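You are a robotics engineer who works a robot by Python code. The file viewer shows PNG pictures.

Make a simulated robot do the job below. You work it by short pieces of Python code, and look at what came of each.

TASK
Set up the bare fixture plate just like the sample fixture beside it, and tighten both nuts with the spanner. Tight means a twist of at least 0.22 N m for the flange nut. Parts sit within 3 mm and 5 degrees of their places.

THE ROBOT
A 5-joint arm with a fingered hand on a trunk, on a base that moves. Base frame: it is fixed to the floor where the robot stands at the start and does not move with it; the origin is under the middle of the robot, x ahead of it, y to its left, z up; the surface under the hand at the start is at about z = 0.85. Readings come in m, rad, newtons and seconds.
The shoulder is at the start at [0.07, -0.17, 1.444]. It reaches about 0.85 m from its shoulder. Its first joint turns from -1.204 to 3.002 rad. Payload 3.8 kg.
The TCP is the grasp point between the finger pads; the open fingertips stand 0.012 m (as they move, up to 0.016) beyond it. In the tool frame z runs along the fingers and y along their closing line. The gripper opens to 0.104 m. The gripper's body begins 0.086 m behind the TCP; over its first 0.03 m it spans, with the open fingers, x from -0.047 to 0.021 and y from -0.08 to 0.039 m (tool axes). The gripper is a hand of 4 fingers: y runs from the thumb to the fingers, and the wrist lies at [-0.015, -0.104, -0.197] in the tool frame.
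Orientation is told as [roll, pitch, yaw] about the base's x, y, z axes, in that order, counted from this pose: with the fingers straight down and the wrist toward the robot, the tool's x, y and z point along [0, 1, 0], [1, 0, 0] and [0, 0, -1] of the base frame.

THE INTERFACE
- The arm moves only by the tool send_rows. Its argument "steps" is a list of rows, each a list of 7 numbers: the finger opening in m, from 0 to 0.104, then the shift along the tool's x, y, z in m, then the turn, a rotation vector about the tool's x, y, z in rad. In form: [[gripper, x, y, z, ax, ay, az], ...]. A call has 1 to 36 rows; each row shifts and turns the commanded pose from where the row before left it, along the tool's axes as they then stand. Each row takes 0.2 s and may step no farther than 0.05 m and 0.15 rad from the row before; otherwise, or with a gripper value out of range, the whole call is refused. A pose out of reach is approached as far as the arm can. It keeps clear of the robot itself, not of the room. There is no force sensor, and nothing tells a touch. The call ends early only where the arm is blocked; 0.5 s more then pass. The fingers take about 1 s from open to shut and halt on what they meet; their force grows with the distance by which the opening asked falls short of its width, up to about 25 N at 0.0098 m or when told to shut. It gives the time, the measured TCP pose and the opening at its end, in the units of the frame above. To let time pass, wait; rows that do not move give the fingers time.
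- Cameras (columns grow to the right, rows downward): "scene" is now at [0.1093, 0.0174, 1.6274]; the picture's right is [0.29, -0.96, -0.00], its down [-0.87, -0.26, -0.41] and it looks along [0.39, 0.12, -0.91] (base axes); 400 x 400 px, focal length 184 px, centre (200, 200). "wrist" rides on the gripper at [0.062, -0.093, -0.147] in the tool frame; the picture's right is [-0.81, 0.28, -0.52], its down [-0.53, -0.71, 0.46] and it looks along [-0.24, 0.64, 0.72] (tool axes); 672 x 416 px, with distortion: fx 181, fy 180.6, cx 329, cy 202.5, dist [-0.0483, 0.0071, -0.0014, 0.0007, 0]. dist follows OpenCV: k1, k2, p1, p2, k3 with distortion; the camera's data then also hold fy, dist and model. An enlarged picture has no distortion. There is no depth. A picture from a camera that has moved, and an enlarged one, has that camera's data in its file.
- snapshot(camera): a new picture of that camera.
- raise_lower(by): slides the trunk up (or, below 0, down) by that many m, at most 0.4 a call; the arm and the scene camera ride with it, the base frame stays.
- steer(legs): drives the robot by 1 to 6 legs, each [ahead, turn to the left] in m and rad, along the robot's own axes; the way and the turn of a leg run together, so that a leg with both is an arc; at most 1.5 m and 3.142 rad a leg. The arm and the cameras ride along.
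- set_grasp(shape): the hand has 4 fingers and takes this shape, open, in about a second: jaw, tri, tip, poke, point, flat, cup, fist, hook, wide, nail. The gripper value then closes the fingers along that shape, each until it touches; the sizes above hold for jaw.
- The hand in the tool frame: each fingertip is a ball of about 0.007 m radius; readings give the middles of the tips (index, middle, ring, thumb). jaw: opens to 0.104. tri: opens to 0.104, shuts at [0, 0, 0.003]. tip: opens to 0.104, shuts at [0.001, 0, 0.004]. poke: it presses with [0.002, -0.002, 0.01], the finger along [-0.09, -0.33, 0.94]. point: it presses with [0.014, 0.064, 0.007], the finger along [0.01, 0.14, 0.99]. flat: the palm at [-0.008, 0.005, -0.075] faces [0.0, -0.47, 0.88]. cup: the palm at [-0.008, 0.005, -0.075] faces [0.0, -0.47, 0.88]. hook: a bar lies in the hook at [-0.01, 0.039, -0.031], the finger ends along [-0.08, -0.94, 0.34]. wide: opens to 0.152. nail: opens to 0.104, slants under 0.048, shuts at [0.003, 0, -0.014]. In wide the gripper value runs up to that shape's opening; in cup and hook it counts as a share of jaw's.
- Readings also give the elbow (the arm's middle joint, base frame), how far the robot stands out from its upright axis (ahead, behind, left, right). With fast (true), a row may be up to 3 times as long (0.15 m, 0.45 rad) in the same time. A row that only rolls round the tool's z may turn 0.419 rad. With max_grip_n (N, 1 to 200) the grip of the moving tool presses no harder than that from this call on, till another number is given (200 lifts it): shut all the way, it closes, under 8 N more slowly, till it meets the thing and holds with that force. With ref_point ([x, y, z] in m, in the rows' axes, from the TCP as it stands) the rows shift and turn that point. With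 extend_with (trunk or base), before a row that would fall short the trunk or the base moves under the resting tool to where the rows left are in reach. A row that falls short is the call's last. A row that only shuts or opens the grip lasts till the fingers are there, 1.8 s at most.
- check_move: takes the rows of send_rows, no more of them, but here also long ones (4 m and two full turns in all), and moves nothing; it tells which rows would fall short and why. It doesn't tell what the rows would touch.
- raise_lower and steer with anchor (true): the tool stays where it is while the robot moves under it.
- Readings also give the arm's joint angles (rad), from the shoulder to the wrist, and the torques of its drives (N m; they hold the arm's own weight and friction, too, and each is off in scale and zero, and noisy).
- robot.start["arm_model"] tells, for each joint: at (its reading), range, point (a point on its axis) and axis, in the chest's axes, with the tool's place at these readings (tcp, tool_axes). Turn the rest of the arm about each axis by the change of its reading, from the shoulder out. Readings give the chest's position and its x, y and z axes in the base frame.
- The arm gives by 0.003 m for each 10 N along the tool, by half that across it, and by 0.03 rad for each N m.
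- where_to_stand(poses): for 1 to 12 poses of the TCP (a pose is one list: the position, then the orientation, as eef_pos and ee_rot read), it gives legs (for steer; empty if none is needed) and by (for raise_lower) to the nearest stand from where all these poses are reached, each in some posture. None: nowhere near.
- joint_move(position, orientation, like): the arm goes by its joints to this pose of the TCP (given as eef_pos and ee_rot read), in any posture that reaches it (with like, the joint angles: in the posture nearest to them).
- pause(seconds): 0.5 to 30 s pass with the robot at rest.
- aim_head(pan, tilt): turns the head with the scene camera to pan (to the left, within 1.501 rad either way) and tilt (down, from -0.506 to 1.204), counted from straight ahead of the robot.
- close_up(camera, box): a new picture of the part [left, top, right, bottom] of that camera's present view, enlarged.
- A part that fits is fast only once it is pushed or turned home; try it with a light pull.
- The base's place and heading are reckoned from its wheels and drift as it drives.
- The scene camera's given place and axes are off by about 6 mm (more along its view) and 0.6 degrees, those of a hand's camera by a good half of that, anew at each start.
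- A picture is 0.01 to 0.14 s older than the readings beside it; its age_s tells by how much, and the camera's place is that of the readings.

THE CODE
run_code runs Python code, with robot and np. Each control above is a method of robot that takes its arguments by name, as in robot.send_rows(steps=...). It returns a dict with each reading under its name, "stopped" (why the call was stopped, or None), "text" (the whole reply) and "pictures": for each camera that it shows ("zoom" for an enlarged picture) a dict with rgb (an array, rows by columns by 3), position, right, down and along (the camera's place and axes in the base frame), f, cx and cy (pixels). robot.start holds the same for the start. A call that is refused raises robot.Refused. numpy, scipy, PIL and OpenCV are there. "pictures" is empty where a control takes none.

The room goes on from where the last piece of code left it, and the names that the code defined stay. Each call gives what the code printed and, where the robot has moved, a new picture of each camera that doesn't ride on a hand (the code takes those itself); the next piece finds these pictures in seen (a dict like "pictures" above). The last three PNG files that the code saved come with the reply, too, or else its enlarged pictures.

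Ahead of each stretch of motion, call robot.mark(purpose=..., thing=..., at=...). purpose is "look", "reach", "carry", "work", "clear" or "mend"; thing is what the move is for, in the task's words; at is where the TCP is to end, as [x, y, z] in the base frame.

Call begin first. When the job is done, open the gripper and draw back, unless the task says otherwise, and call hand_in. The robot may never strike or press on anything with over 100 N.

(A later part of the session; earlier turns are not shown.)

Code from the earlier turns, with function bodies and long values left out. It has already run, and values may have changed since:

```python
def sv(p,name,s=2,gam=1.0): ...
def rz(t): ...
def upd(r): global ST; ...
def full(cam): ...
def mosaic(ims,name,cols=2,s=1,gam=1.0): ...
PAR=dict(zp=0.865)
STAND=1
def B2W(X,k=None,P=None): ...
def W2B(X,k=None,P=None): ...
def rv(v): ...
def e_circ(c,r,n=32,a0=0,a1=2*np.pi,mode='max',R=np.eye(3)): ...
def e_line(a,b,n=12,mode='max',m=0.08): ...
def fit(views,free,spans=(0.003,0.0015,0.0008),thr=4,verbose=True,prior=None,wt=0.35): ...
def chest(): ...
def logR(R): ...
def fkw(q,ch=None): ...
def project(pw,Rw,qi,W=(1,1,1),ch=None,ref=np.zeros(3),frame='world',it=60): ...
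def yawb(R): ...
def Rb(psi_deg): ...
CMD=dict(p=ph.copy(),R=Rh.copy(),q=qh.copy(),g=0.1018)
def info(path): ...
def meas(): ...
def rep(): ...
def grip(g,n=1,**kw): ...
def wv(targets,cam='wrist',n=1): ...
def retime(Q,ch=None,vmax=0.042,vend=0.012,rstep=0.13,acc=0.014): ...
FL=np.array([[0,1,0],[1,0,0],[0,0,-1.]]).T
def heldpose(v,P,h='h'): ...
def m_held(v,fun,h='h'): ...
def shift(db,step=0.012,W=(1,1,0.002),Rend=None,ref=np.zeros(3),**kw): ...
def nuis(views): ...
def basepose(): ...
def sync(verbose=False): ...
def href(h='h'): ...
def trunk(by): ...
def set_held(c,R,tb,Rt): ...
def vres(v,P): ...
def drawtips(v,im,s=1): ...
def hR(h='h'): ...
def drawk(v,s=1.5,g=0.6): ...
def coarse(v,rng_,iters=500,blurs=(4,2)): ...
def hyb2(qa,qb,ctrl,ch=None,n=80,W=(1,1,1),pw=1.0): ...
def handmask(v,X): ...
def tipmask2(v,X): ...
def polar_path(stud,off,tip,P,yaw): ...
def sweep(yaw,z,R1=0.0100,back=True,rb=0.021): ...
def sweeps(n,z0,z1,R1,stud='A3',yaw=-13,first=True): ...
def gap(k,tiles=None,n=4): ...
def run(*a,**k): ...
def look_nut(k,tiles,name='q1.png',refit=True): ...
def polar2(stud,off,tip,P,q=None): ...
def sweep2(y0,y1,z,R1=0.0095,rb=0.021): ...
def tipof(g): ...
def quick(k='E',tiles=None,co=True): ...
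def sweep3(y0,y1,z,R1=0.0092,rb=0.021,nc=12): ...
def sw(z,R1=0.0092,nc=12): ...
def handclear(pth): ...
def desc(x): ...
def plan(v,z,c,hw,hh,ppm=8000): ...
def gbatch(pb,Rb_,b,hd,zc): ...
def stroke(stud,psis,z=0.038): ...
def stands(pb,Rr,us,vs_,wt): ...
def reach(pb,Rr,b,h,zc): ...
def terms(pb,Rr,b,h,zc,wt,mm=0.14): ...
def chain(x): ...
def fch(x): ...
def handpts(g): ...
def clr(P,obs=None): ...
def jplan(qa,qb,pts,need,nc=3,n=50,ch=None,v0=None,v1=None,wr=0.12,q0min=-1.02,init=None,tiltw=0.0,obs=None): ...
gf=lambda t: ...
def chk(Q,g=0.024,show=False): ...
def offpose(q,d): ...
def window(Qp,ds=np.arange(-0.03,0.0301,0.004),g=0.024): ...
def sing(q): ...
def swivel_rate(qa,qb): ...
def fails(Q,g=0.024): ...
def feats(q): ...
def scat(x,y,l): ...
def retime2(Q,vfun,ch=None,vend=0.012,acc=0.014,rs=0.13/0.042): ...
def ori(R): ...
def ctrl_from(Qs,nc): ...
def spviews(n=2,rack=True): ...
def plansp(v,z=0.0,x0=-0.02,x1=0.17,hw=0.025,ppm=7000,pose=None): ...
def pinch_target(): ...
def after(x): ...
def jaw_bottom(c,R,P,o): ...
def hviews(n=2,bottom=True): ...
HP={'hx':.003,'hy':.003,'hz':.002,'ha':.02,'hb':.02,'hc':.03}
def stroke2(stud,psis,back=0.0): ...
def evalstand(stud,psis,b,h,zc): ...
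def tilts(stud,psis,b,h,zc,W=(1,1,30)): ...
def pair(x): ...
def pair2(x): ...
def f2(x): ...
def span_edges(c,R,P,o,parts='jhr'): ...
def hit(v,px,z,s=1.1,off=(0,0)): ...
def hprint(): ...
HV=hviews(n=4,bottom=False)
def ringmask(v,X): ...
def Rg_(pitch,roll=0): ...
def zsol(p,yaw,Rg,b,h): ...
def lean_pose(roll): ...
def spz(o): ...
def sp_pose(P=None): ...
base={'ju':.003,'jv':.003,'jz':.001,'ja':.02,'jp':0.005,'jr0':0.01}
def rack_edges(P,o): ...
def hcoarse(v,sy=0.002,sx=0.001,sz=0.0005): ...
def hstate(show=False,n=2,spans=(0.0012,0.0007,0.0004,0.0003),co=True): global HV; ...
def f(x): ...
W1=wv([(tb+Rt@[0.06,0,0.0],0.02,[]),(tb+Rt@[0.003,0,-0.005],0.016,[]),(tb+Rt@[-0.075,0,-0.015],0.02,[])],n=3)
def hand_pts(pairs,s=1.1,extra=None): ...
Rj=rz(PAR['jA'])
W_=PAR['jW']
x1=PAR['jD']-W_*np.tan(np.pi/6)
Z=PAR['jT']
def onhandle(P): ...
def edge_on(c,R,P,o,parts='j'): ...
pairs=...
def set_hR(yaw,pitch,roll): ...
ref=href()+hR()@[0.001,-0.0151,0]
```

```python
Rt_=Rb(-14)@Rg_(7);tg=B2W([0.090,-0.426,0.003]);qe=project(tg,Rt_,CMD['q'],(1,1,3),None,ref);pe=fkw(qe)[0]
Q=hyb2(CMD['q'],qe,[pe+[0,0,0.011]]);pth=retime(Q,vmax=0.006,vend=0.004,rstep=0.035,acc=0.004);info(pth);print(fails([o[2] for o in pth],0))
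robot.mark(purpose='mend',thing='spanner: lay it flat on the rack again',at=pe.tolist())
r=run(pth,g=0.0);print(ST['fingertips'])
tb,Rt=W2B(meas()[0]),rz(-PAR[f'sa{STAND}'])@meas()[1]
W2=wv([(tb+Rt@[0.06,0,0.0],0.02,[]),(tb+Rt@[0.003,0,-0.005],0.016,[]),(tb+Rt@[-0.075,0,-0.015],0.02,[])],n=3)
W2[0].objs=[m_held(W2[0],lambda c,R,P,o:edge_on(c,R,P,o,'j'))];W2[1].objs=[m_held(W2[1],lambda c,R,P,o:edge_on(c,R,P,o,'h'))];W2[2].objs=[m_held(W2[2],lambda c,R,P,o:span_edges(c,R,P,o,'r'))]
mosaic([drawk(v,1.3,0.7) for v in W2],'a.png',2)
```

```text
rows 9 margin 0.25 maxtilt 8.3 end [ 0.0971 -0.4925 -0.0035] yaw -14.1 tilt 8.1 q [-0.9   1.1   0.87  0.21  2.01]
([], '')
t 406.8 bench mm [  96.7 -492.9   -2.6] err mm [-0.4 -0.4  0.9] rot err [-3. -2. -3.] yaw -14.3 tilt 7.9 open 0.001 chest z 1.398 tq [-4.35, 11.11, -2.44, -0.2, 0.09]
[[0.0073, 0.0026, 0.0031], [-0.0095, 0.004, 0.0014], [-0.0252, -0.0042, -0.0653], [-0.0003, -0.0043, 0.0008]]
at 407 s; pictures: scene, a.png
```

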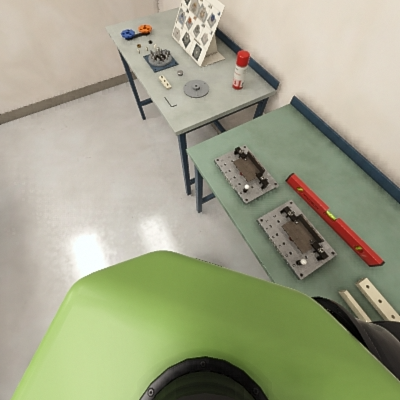

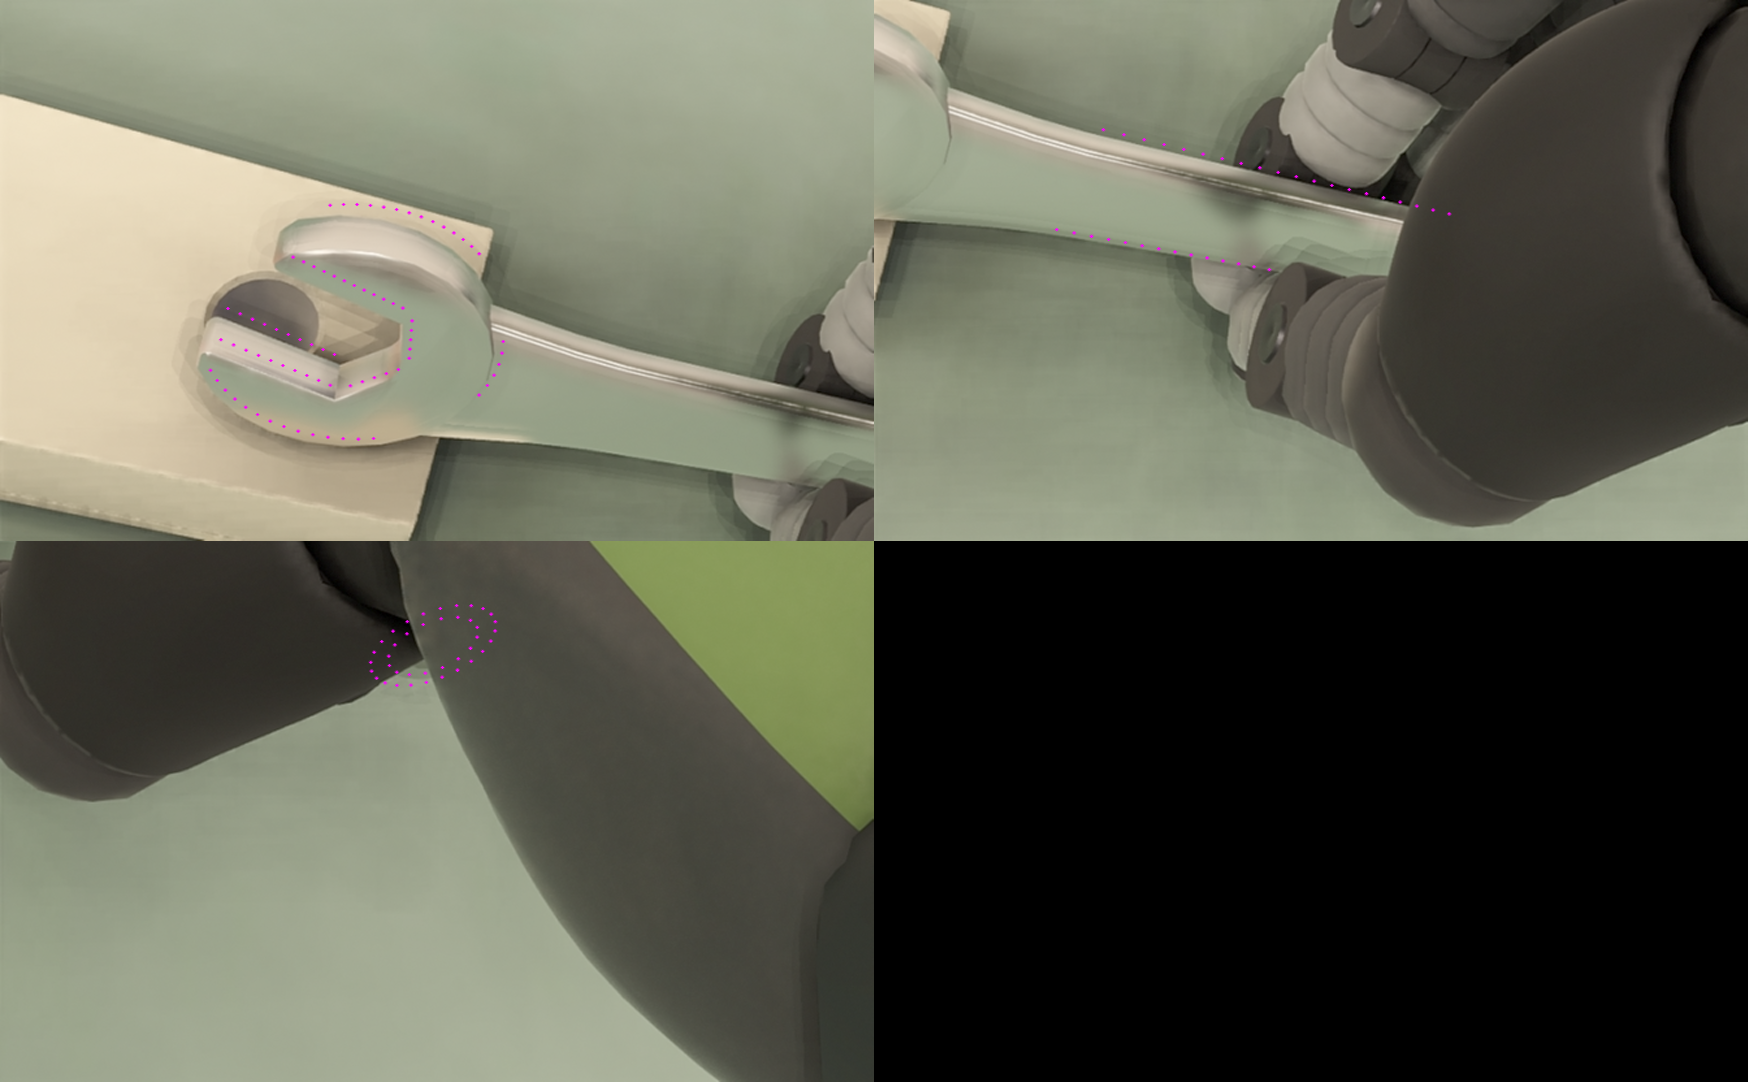

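```python
coarse(W2[0],{'hx':.001,'hy':.001,'ha':.04,'hb':.04},iters=450,blurs=(3,1.5))
fit(W2[:2],{'hx':.003,'hy':.003,'hz':.003,'ha':.2,'hb':.2,'hc':.2},(0.001,0.0006,0.0004,0.0003),thr=2.0,verbose=False);hprint()
c,R=heldpose(W2[0],PAR);print([round(float(np.mean(np.minimum(np.abs(vres(x,PAR)),2))),2) for x in W2[:2]],'head low',((c+R@[0.001,-0.0151,0])*1e3).round(1),'ring low',((c+R@[0.151,-0.0102,0])*1e3).round(1),'lean',np.degrees(np.arcsin(R[2,2])),R.round(2))
W2[0].objs.append('racke');mosaic([drawk(v,1.3,0.7) for v in W2[:2]],'a.png',2)
```

```text
jaw [ 66.47 -19.16 -11.66] pinch [ -0.73   2.27 -19.78] yaw -17.69 pitch -6.56 roll -62.19
[0.94, 0.8] head low [  87.1 -427.     4.8] ring low [  98.4 -576.6    5.7] lean 27.641766738040104 [[ 0.06  0.46 -0.88]
 [-1.    0.01 -0.06]
 [-0.02  0.89  0.46]]
at 407 s; pictures: a.png
```

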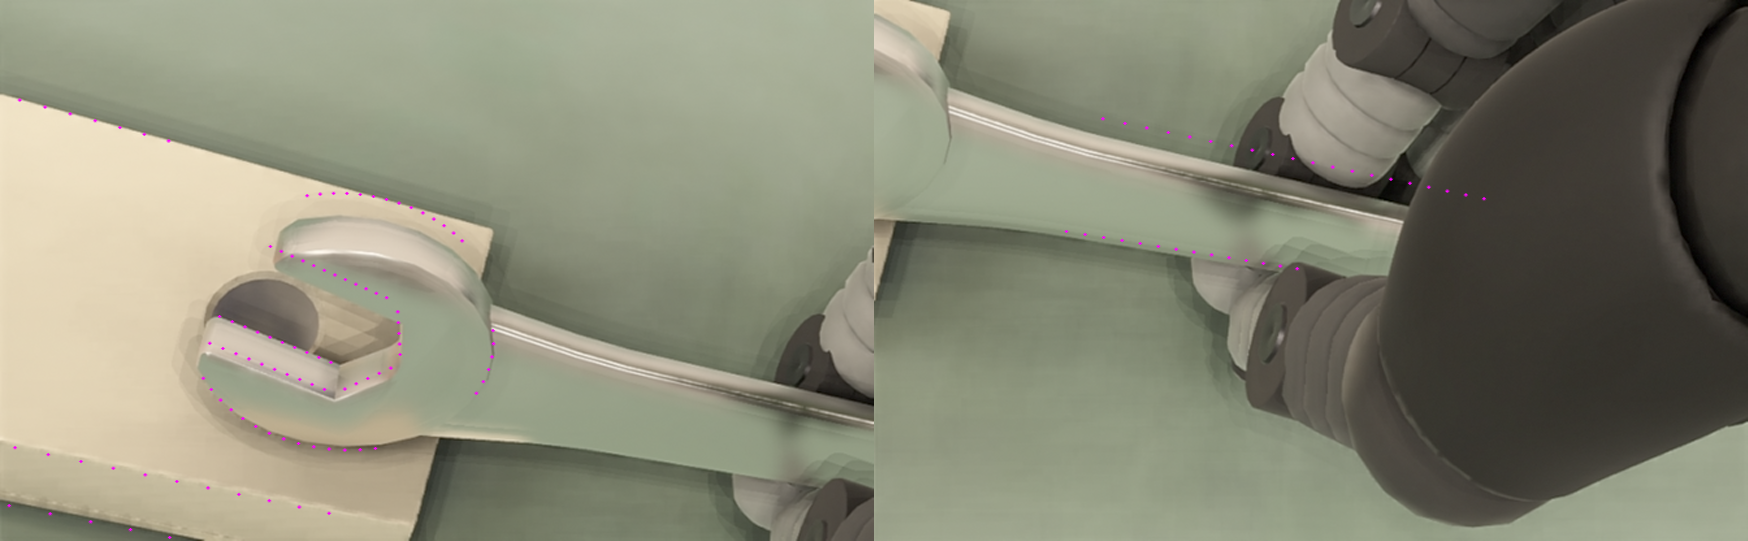

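```python
set_hR(-19.3,0.5,-76);PAR.update(hx=0.0665,hy=-0.0183,hz=-0.009)
pairs=[(W2[0],(400,324),Rj@[x1,W_,Z]),(W2[0],(335,399),Rj@[x1,-W_,Z]),(W2[0],(398,374),Rj@[PAR['jD'],0,Z]),(W2[0],(276,264),Rj@[-0.0128,W_,Z]),(W2[0],(201,357),Rj@[-0.0128,-W_,Z]),(W2[0],(339,366),Rj@[x1,-W_,-Z]),(W2[2],(405,138),[PAR['jL'],-0.0102,0.002])]
def ex(P):
    c,R=heldpose(W2[0],P);t_,R_=W2[0].toolb(P);return [((R_.T@(c+R@[0.069,0,0]-t_))[1]*1e3-5)*3]
hand_pts(pairs,1.3,ex);hprint();W2[0].objs=W2[0].objs[:1]
fit(W2[:2],{'hx':.002,'hy':.002,'hz':.002,'ha':.1,'hb':.1,'hc':.1},(0.0008,0.0005,0.0003),thr=2.0,verbose=False);hprint()
c,R=heldpose(W2[0],PAR);print([round(float(np.mean(np.minimum(np.abs(vres(x,PAR)),2))),2) for x in W2[:2]],'head low',((c+R@[0.001,-0.0151,0])*1e3).round(1),'ring low',((c+R@[0.151,-0.0102,0])*1e3).round(1),'lean',np.degrees(np.arcsin(R[2,2])))
mosaic([drawk(v,1.3,0.7) for v in W2[:2]],'a.png',2)
```

```text
[  1.8   1.8   5.6   3.    4.2   3.7 -14.7  -2.3  -1.8 -10.2   7.4   5.8  -2.1   0.9   4.6]
   jaw [ 64.97 -13.86   1.04] pinch [-2.61  7.13 -4.7 ] yaw -17.25 pitch -4.63 roll -66.38
   jaw [ 65.34 -15.69  -2.44] pinch [-1.82  7.22 -5.02] yaw -18.84 pitch -2.08 roll -67.63
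[0.75, 0.93] head low [  91.2 -426.6   -5.2] ring low [ 104.9 -575.6  -15.9] lean 22.56364203692102
at 407 s; pictures: a.png
```

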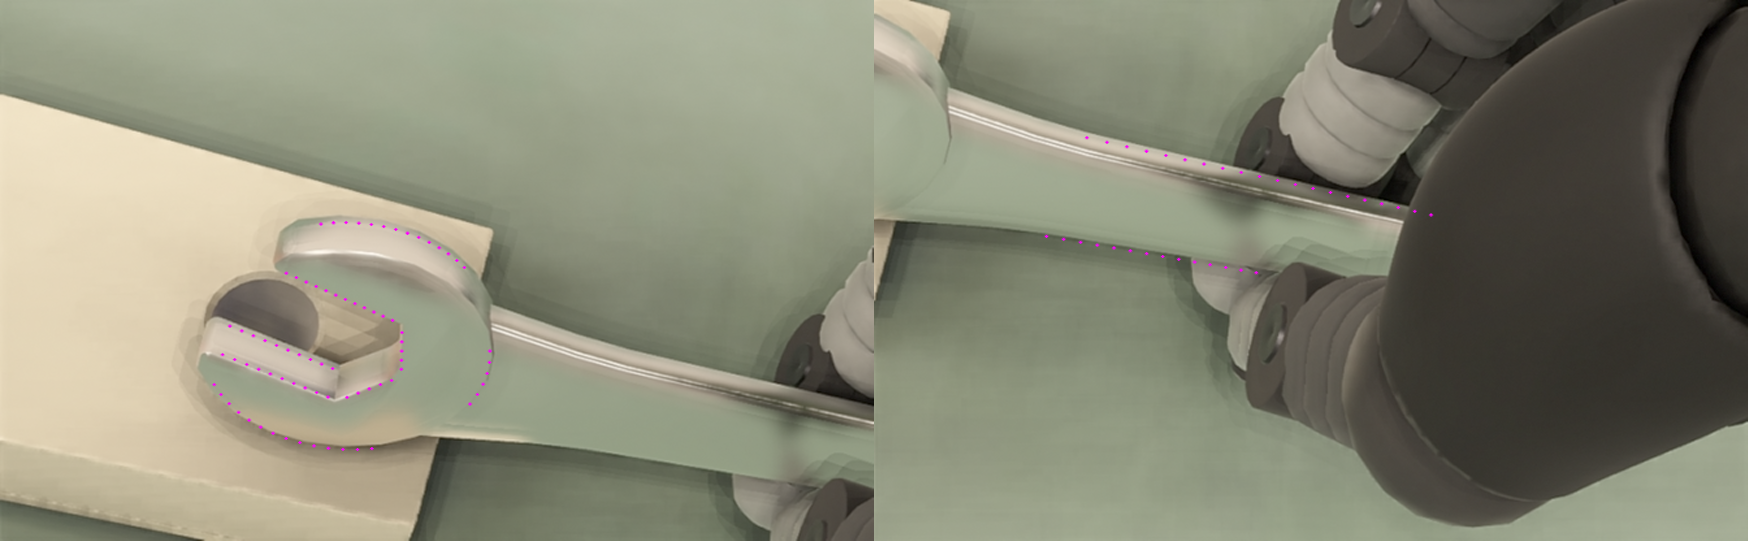

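```python
jT0=PAR['jT'];out=[]
for roll in (-72,-78,-84):
  for zl in (0.0005,0.004):
    set_hR(-19,0,roll);PAR.update(hx=0.0665,hy=-0.0183,hz=-0.009,jT=0.003)
    prs=[(W2[0],(400,324),Rj@[x1,W_,0.003]),(W2[0],(335,399),Rj@[x1,-W_,0.003]),(W2[0],(398,374),Rj@[PAR['jD'],0,0.003]),(W2[0],(339,366),Rj@[x1,-W_,-0.003]),(W2[2],(405,138),[PAR['jL'],-0.0102,0.002]),(W2[1],(1240-874,218),[0.061,-0.001,0])]
    def ex(P):
        c,R=heldpose(W2[0],P);t_,R_=W2[0].toolb(P);return [((c+R@[0.001,-0.0151,0])[2]-zl)*1e4,(np.degrees(np.arcsin((R_.T@R)[2,1]))-roll)*5,((R_.T@(c+R@[0.069,0,0]-t_))[1]*1e3-4)*3]
    import io,contextlib
    with contextlib.redirect_stdout(io.StringIO()): hand_pts(prs,1.3,ex)
    fit(W2[:2],{'hx':.003,'hy':.003,'hz':.003,'ha':.1,'hb':.1,'hc':.1,'jT':.0005},(0.0007,0.0005,0.0003),thr=2.0,verbose=False)
    c,R=heldpose(W2[0],PAR);sc=[round(float(np.mean(np.minimum(np.abs(vres(x,PAR)),2))),2) for x in W2[:2]];hprint();print('      ',sc,'jT %.2f'%(PAR['jT']*1e3),'head low',((c+R@[0.001,-0.0151,0])*1e3).round(1),'ring low',((c+R@[0.151,-0.0102,0])*1e3).round(1),'lean %.1f'%np.degrees(np.arcsin(R[2,2])));out.append((sc[0]*3+sc[1],{k:PAR[k] for k in list(HP)+['jT']}))
PAR.update(min(out,key=lambda a:a[0])[1]);mosaic([drawk(v,1.3,0.7) for v in W2[:2]],'a.png',2);jT1=PAR['jT'];PAR['jT']=jT0
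```

```text
jaw [ 65.85 -18.1   -7.72] pinch [-1.11  5.49 -8.97] yaw -19.41 pitch -1.00 roll -70.69
       [0.47, 0.6] jT 2.71 head low [  89.8 -425.9   -0.1] ring low [ 104.7 -574.6  -13.5] lean 19.5
   jaw [ 65.84 -18.27  -8.06] pinch [-1.14  5.24 -9.47] yaw -19.34 pitch -1.14 roll -70.83
       [0.44, 0.65] jT 2.70 head low [  89.6 -425.9    0.2] ring low [ 104.4 -574.7  -12.8] lean 19.3
   jaw [ 66.3  -19.78 -11.44] pinch [ -1.21   1.96 -14.74] yaw -17.85 pitch -2.66 roll -79.39
       [0.86, 1.27] jT 2.90 head low [  90.6 -425.7    3.1] ring low [ 100.8 -575.1   -5.8] lean 10.8
   jaw [ 66.27 -20.42 -12.32] pinch [ -1.18   1.17 -17.37] yaw -17.75 pitch -4.07 roll -75.91
       [0.97, 0.8] jT 3.10 head low [  89.2 -426.1    4.2] ring low [  99.4 -575.7   -1. ] lean 14.0
   jaw [ 66.04 -18.78  -8.95] pinch [-0.26  6.11 -3.92] yaw -20.58 pitch 4.06 roll -79.81
       [0.85, 1.26] jT 2.64 head low [  91.6 -424.2    0.6] ring low [ 108.5 -570.9  -25.7] lean 9.3
   jaw [ 66.23 -19.34 -10.77] pinch [-0.57  4.46 -7.39] yaw -19.61 pitch 2.72 roll -80.26
       [0.74, 1.26] jT 3.03 head low [  91.1 -424.4    2.5] ring low [ 105.6 -572.   -20.5] lean 9.5
at 407 s; pictures: a.png
```

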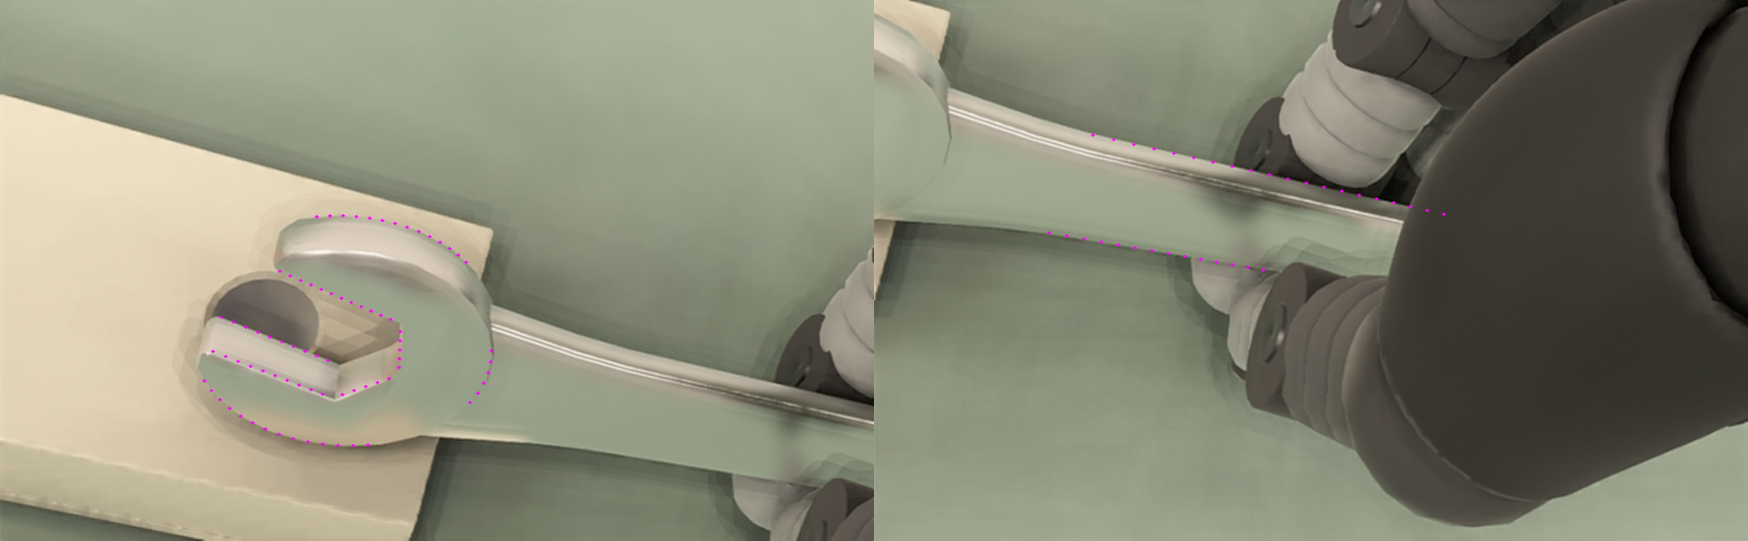

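```python
PAR['jT']=0.0027;Z=PAR['jT']
rows=[[g,0,0,0,0,0,0] for g in (0.006,0.013,0.021,0.03,0.04,0.052,0.066)]
r=upd(robot.send_rows(steps=rows));CMD['g']=0.066;rep();print(r['stopped'],ST['fingertips'])
PAR.update(ju=0.104,jv=-0.426,jz=0.0045,ja=np.radians(-85),jp=np.radians(7.1),jr0=0.0)
fp=full('wrist');sv(fp,'b.png',1.6,0.8)
SV14=spviews(rack=False);mosaic([drawk(v,1.1,0.8) for v in SV14],'a.png',2)
```

```text
t 411.3 bench mm [  97.5 -492.2   -1.2] err mm [0.4 0.2 2.1] rot err [-3. -5. -2.] yaw -14.2 tilt 7.8 open 0.0674 chest z 1.3957 tq [-3.84, 9.47, -2.22, 0.0, 0.02]
None [[0.0084, 0.0408, 0.0045], [-0.0088, 0.0428, 0.0035], [-0.0251, -0.0066, -0.0566], [-0.0008, -0.0407, 0.0029]]
at 411 s; pictures: scene, b.png, a.png
```

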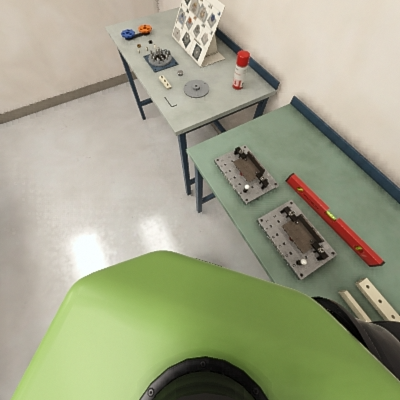

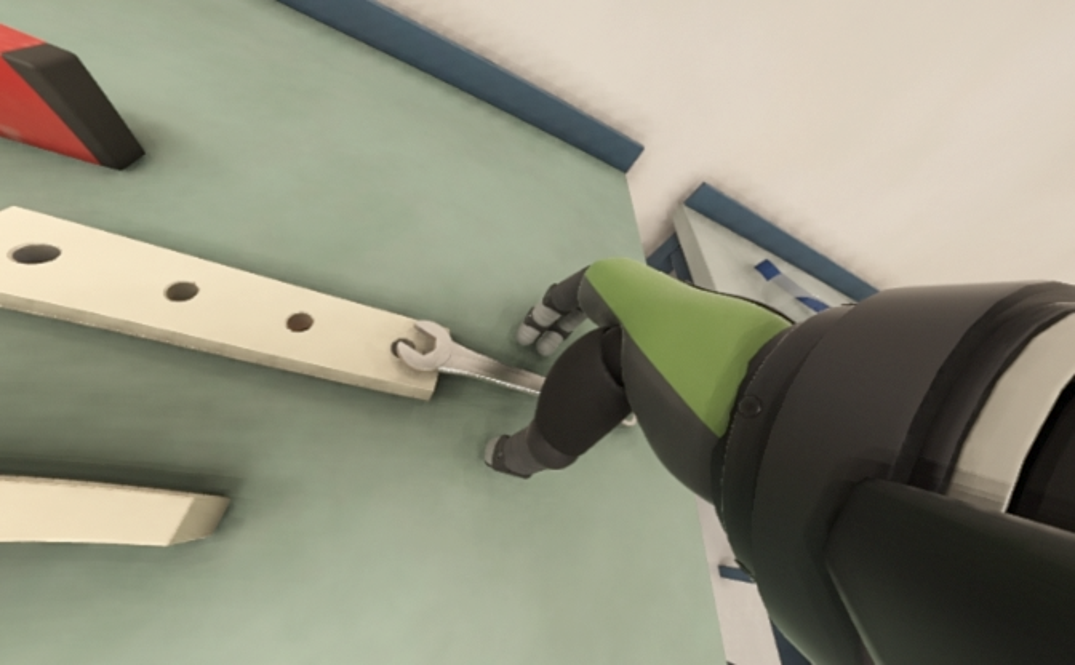

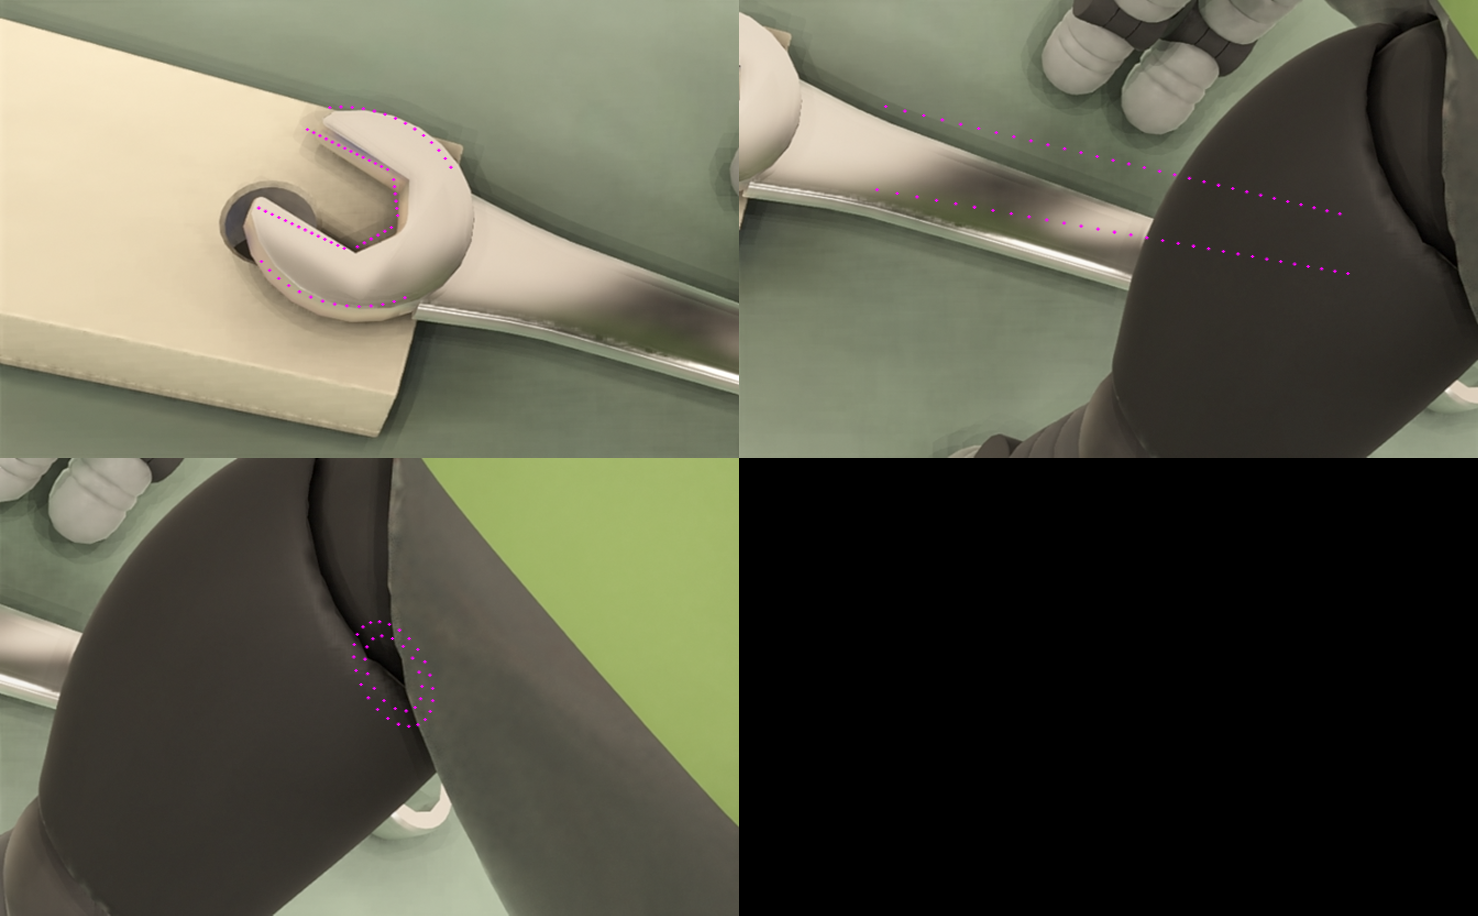

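```python
PAR.update(ju=0.1035,jv=-0.4283,ja=np.radians(-90.5));SV14[0].objs=['spj'];coarse(SV14[0],{'ju':.001,'jv':.001,'ja':.03},iters=300,blurs=(3,1.5))
SV14[1].keep=lambda v,X:(X-sp_pose()[0])@sp_pose()[1][:,0]<0.075
fit(SV14[:2],{'ju':.002,'jv':.002,'ja':.03},(0.0015,0.0008,0.0004),thr=2.5)
LG=0.069;pt,ps=pinch_target();print(pt,ps);b0,h0=basepose()
Rt_=Rb(ps)@Rg_(7.0);pN=B2W(pt)-Rt_@[0.003,-0.0009,-0.0107];print(W2B(pN),zsol(W2B(pN),ps,Rg_(7.0),b0,h0),chest()[0])
qe=project(pN+[0,0,0.038],Rt_,CMD['q'],(1,1,3));Q=hyb2(CMD['q'],qe,[CMD['p']+[0,0,0.015]]);pth=retime(Q,vmax=0.012,vend=0.008,rstep=0.06);info(pth);print(fails([o[2] for o in pth],0.066))
robot.mark(purpose='mend',thing='spanner: grip it with the nails under the handle',at=pN.tolist())
r=run(pth,g=0.09)
r=upd(robot.set_grasp(shape='nail'));CMD['g']=0.104;sync();rep();print(r['stopped'],ST['fingertips'])
SV15=spviews(rack=False);mosaic([drawk(v,1.1,0.8) for v in SV15+SV14[:1]],'a.png',2)
```

```text
views [(68, 0.54), (23, 0.79)]
ju=104.23(0.03)  jv=-427.61(0.05)  ja=-1604.85(1.08)
[ 0.1009 -0.496  -0.004 ] -0.9366685869263023
[ 0.1017 -0.4977 -0.015 ] [(1.372, [-0.81, 1.08, 0.71, 0.45, 1.76])] [-0.1144 -0.0724  1.3957]
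rows 5 margin 0.26 maxtilt 8.9 end [ 0.1019 -0.4978  0.0228] yaw -1.0 tilt 8.7 q [-0.87  1.12  0.72  0.49  1.84]
([], '')
t 412.7 bench mm [ 102.6 -498.1   23.3] err mm [ 0.7 -0.3  0.5] rot err [-3.  2.  4.] yaw -0.8 tilt 8.6 open 0.09 chest z 1.3947 tq [-3.57, 10.94, -2.99, 0.06, 0.02]
t 413.6 bench mm [ 102.9 -498.5   23.4] err mm [ 1.1 -0.7  0.7] rot err [-3.  2.  2.] yaw -0.9 tilt 8.6 open 0.0959 chest z 1.3947 tq [-3.64, 11.62, -2.92, 0.01, 0.08]
None [[-0.0004, 0.0581, 0.0018], [-0.0091, -0.0035, -0.0456], [-0.0251, -0.0066, -0.0566], [-0.0005, -0.0603, 0.0023]]
at 415 s; pictures: scene, a.png
```

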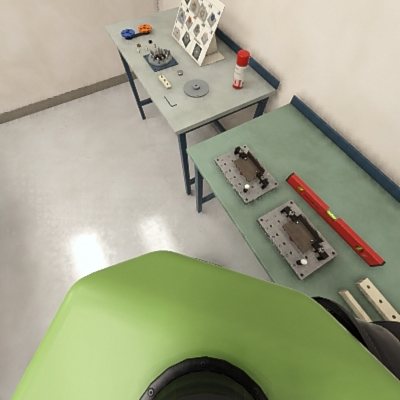

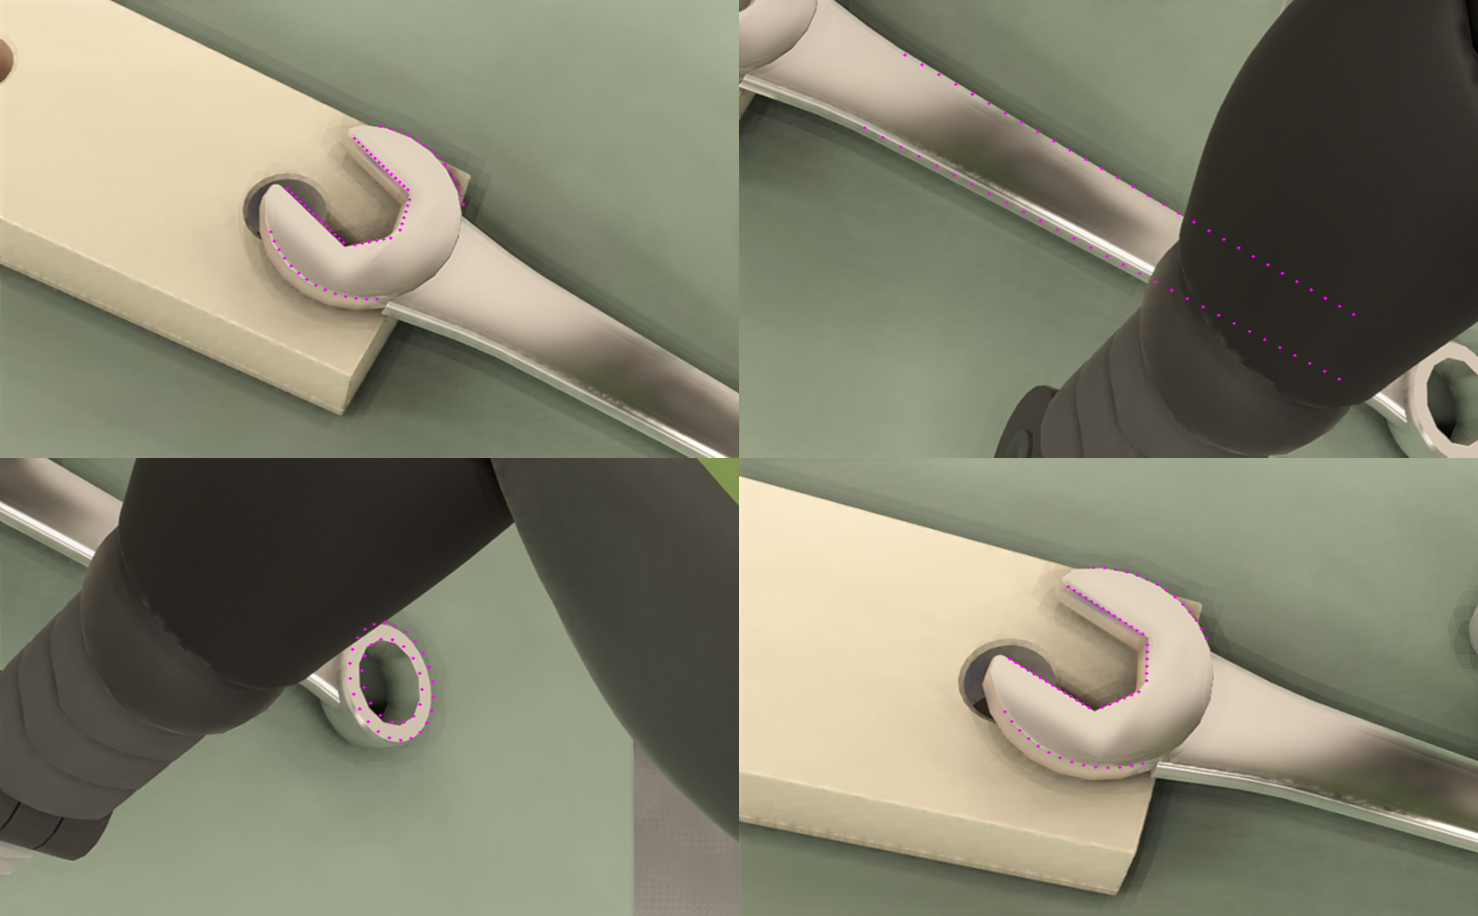

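```python
for v in (SV14[0],SV15[0]): v.objs=['spj','racke']
SV15[2].keep=None
VV=[SV14[0],SV15[0],SV15[2]];nu=nuis(VV)
for k in nu:
    if int(k[-1])<3: nu[k]=0.0015
pr={**{k:0 for k in nu},'jz':0.0046,'jp':np.radians(7.0),'jr0':0}
fit(VV,{**base,**nu},(0.0015,0.0008,0.0005,0.0003),prior=pr,thr=2.5)
pt,ps=pinch_target();Rt_=Rb(ps)@Rg_(7.0);pN=B2W(pt)-Rt_@[0.003,-0.0009,-0.0107];print(pt,ps)
dz=chest()[0][2]-1.372
qe=project(pN+[0,0,dz+0.002],Rt_,CMD['q'],(1,1,3));Q=hyb2(CMD['q'],qe,[]);pth=retime(Q,vmax=0.004,vend=0.004,rstep=0.03);info(pth);print(fails([o[2] for o in pth],0.066))
n=len(pth);r=run(pth,g=[0.104+(0.024-0.104)*min(1,(k+1)/(n-1)) for k in range(n)],max_grip_n=6.5)
r=trunk(-dz);print(ST['fingertips'])
SV16=spviews(rack=False);SV16[0].objs=['spj','racke'];SV16[1].keep=handmask;SV16[2].keep=ringmask
VV=[SV14[0],SV15[0],SV15[2],SV16[0],SV16[2]];nu=nuis(VV)
for k in nu:
    if int(k[-1])<3: nu[k]=0.0015
pr={**{k:0 for k in nu},'jz':0.0046,'jp':np.radians(7.0),'jr0':0}
fit(VV,{**base,**nu},(0.002,0.001,0.0005,0.0003),prior=pr,thr=2.5)
tb,Rt=SV16[0].toolb();pt,ps=pinch_target();c,R=sp_pose();print(tb,pt,ps,'handle in tool',(Rt.T@(pt-tb)*1e3).round(1),'ring bottom',c+R@[0.161,0,-PAR['jt']],'head at edge',c+R@[0.012,0,-Z],np.degrees(logR(Rt.T@R@np.diag([-1,1,-1.]))))
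mosaic([drawk(SV16[0],1.1,0.8),drawtips(SV16[1],drawk(SV16[1],1.1,0.8),1.1),drawk(SV16[2],1.1,0.8),drawk(SV15[2],1.1,0.8)],'a.png',2)
```

```text
views [(101, 0.54), (103, 0.44), (35, 0.38)]
ju=103.32(0.20)  jv=-427.41(1.02)  jz=4.66(0.42)  ja=-1608.04(1.71)  jp=121.47(2.96)  jr0=-2.12(5.24)
[ 0.0997 -0.4958 -0.0037] -1.1190121901564964
rows 4 margin 0.28 maxtilt 8.6 end [ 0.1007 -0.4976  0.0099] yaw -1.1 tilt 7.6 q [-0.83  1.09  0.72  0.46  1.79]
([], '')
t 418.2 bench mm [ 100.1 -498.5   10.3] err mm [-0.6 -1.   0.3] rot err [ 2.  4. -1.] yaw -1.2 tilt 7.8 open 0.0345 chest z 1.3949 tq [-4.04, 11.54, -2.83, 0.03, 0.05]
t 419.4 bench mm [ 100.9 -498.1  -11.4] err mm [ 0.3 -0.7  1. ] rot err [ 1.  3. -2.] yaw -1.3 tilt 7.7 open 0.0245 chest z 1.3732 tq [-3.87, 11.1, -2.31, -0.08, 0.02]
[[0.0009, 0.0197, -0.0144], [-0.0093, -0.0036, -0.0466], [-0.0247, -0.0065, -0.0548], [0.0016, -0.0202, -0.0145]]
views [(101, 0.54), (103, 0.41), (35, 0.39), (96, 0.49), (24, 0.19)]
ju=103.28(0.14)  jv=-427.39(0.84)  jz=4.73(0.28)  ja=-1608.30(1.30)  jp=122.57(2.02)  jr0=-2.91(3.71)
[ 0.0996 -0.4982 -0.0104] [ 0.0997 -0.4958 -0.0037] -1.134123672576223 handle in tool [ 3.3 -0.1 -6.3] ring bottom [ 0.0973 -0.5865 -0.0197] head at edge [ 0.1028 -0.439   0.0006] [-1.072  -0.5468  0.8383]
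at 419 s; pictures: scene, a.png
```

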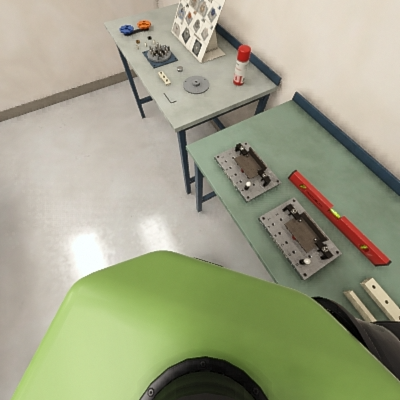

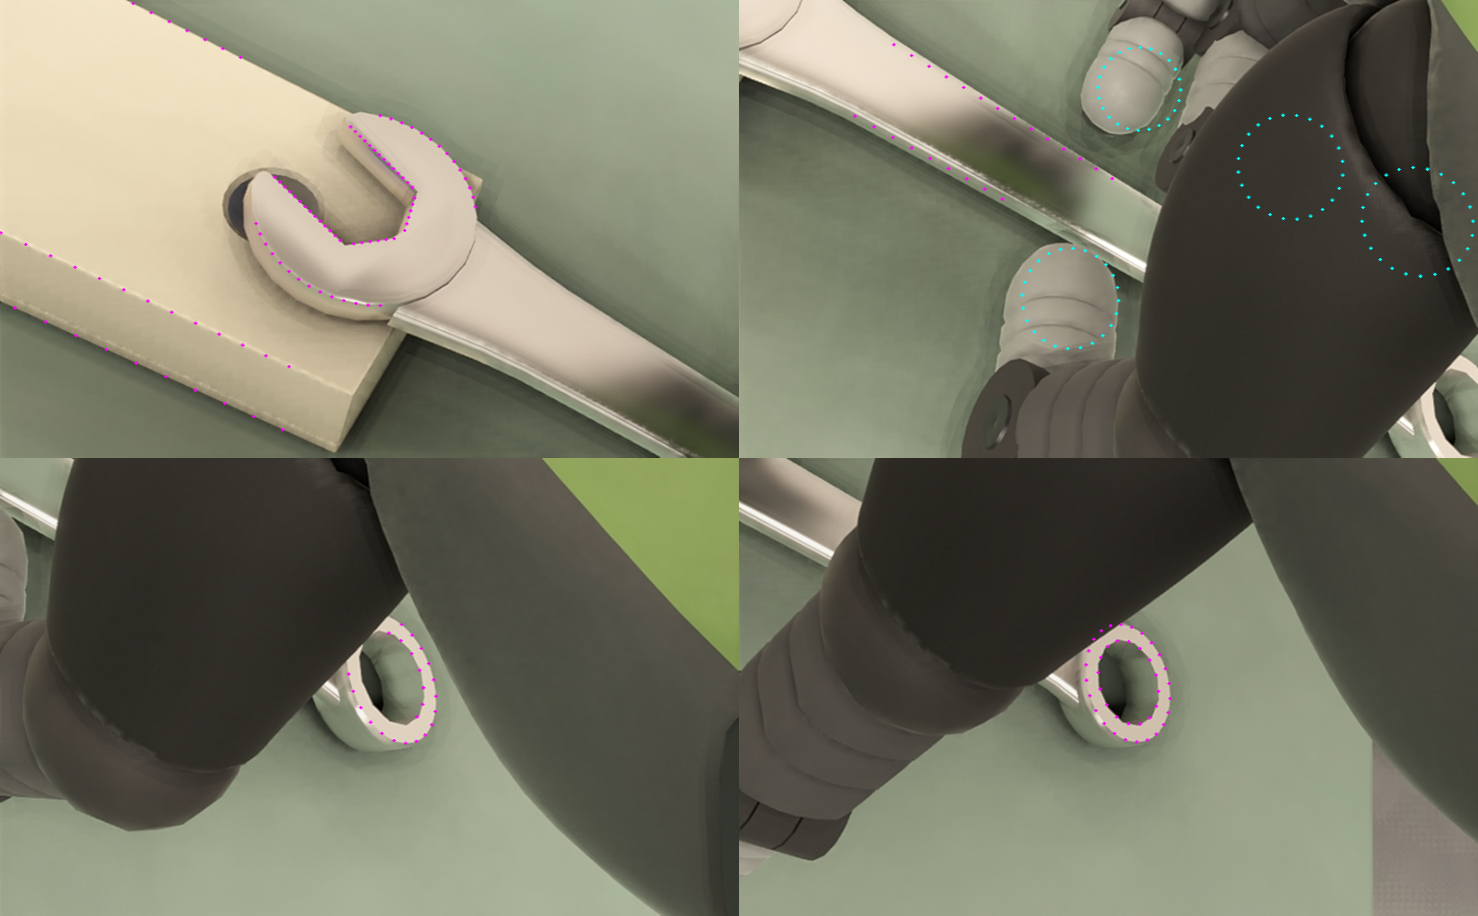

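```python
pth=shift([0.0005,0,-0.0049],W=(1,1,1),nmin=2);info(pth);r=run(pth,g=0.024)
SV17=spviews(rack=False);SV17[0].objs=['spj','racke'];SV17[1].keep=handmask;SV17[2].keep=ringmask
pz=SV17[0].pose;loc={f'n{pz}_{k}':(0.0015 if k<3 else 0.001) for k in range(6)}
for k in range(6): PAR[f'n{pz}_{k}']=PAR[f'n{SV16[0].pose}_{k}']
fit([SV17[0],SV17[2]],loc,(0.0015,0.0008,0.0004,0.0003),thr=2.5)
tb,Rt=SV17[0].toolb();pt,ps=pinch_target();c,R=sp_pose();print(tb,'handle in tool',(Rt.T@(pt-tb)*1e3).round(1),np.degrees(logR(Rt.T@R@np.diag([-1,1,-1.]))),ST['fingertips'])
mosaic([drawk(SV17[0],1.1,0.8),drawtips(SV17[1],drawk(SV17[1],1.1,0.8),1.1)],'a.png',2)
```

```text
rows 2 margin 0.34 maxtilt 7.2 end [ 0.1011 -0.4974 -0.0174] yaw -1.5 tilt 7.0 q [-0.8   1.07  0.7   0.45  1.76]
t 420.9 bench mm [ 101.6 -496.6  -17.5] err mm [ 0.5  0.8 -0.2] rot err [3. 6. 3.] yaw -1.3 tilt 7.3 open 0.0246 chest z 1.3732 tq [-4.62, 12.1, -2.3, 0.09, 0.1]
views [(94, 0.51), (15, 0.31)]

[ 0.1    -0.4976 -0.0164] handle in tool [  3.4  -0.5 -12.4] [-0.1675 -0.1694  0.7579] [[0.0009, 0.0197, -0.0144], [-0.0093, -0.0036, -0.0466], [-0.0247, -0.0065, -0.0548], [0.0016, -0.0202, -0.0145]]
at 421 s; pictures: scene, a.png
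```

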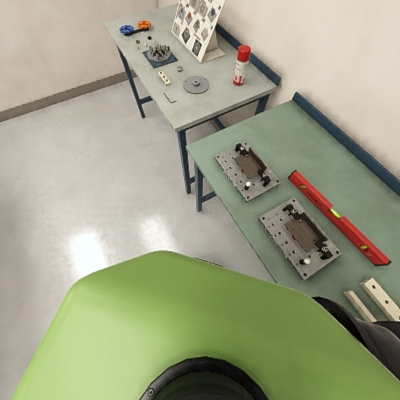

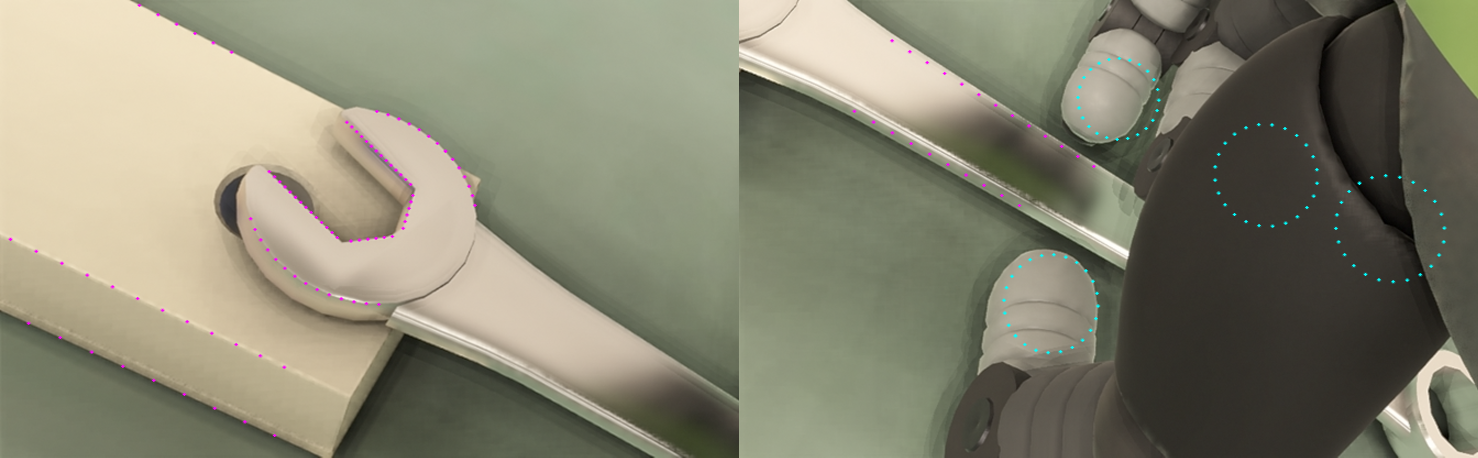

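```python
def relook(prev):
    vs=spviews(rack=False);vs[0].objs=['spj','racke'];vs[1].keep=handmask;vs[2].keep=ringmask
    pz=vs[0].pose;loc={f'n{pz}_{k}':(0.0015 if k<3 else 0.001) for k in range(6)}
    for k in range(6): PAR[f'n{pz}_{k}']=PAR[f'n{prev.pose}_{k}']
    fit([vs[0],vs[2]],loc,(0.0015,0.0008,0.0004,0.0003),thr=2.5,verbose=False)
    tb,Rt=vs[0].toolb();pt,ps=pinch_target();c,R=sp_pose();print(tb,'handle in tool',(Rt.T@(pt-tb)*1e3).round(1),np.degrees(logR(Rt.T@R@np.diag([-1,1,-1.]))));return vs
pth=shift([0,0,0.0018],W=(1,1,1),nmin=1);r=run(pth,g=0.024);SV18=relook(SV17[0])
```

```text
t 421.7 bench mm [ 100.9 -498.   -15.3] err mm [-0.3 -0.7  0.2] rot err [ 2.  5. -0.] yaw -1.4 tilt 7.4 open 0.0246 chest z 1.3732 tq [-4.45, 11.85, -2.54, -0.07, 0.08]
[ 0.0997 -0.4981 -0.0146] handle in tool [  3.7  -0.2 -10.5] [-0.515  -0.3251  0.7857]
at 422 s; pictures: scene, 2789_zoom.png, 2790_zoom.png, 2791_zoom.png
```

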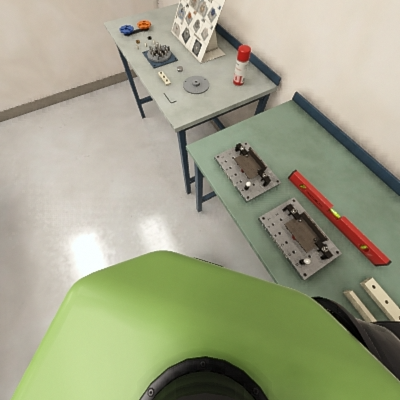

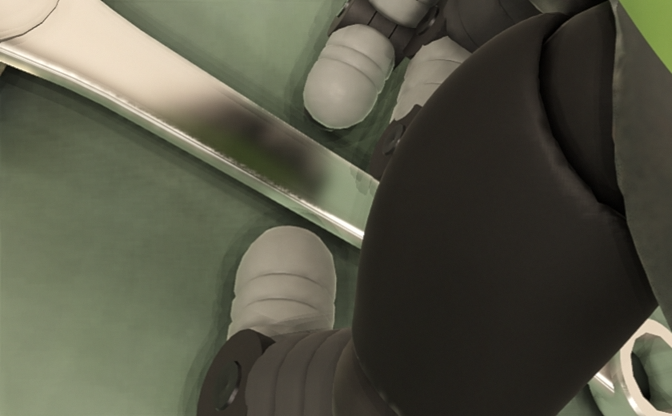

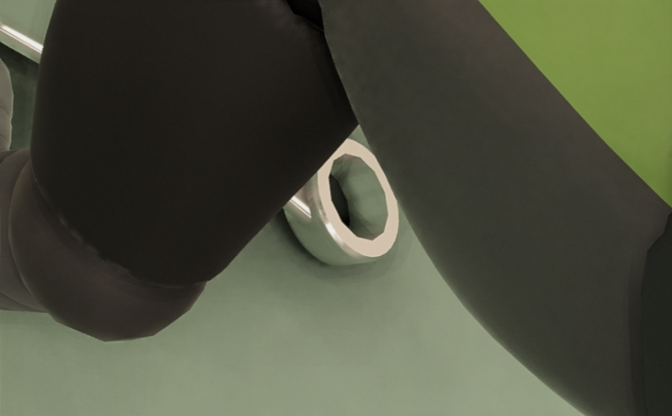

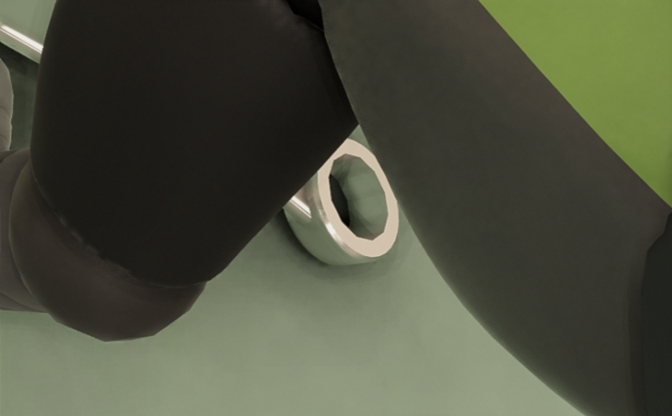

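```python
tb,Rt=SV18[0].toolb();c,R=sp_pose();set_held(c,R,tb,Rt)
r=grip(0.0,n=1,max_grip_n=6.5);upd(robot.pause(seconds=0.5));print(ST['opening'])
def hstate(show=False,n=2,spans=(0.0012,0.0007,0.0004,0.0003),co=True):
    global HV
    HV=hviews(n=n,bottom=False);HV[2].keep=ringmask
    if co: hcoarse(HV[0])
    fit([HV[0],HV[2]],{'hx':.005,'hy':.005,'hz':.002,'ha':.06,'hb':.06,'hc':.1},spans,thr=2.5,verbose=False);hprint()
    c,R=heldpose(HV[0],PAR);print('   res',[round(float(np.mean(np.minimum(np.abs(vres(x,PAR)),2))),2) for x in (HV[0],HV[2])],'jaw bench',(c*1e3).round(1),'tips',(np.array(ST['fingertips'])[[0,3]]*1e3).round(1).tolist())
    if show: mosaic([drawk(HV[0],1.1,0.8),drawtips(HV[1],drawk(HV[1],1.1,0.8),1.1),drawk(HV[2],1.1,0.8)],'a.png',2)
hstate(True)
```

```text
held [ 72.7039   1.8086 -10.1012] [-0.661   0.1494 90.7848]
t 423.2 bench mm [ 100.7 -498.   -15.4] err mm [-0.4 -0.8 -0. ] rot err [ 2.  5. -0.] yaw -1.4 tilt 7.4 open 0.0092 chest z 1.3732 tq [-3.79, 11.7, -2.73, 0.08, 0.07]
tips [[4.3, 10.7, -14.0], [-8.1, -4.3, -51.8], [-25.5, -7.5, -59.9], [2.7, -12.8, -15.9]]
0.0089
   jaw [ 72.88   0.89 -10.14] pinch [  1.89   0.57 -10.45] yaw 0.26 pitch -0.25 roll -0.39
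   res [0.59, 0.45] jaw bench [ 103.6 -427.6    3.7] tips [[4.3, 10.7, -14.0], [2.7, -12.8, -15.9]]
at 424 s; pictures: scene, a.png
```

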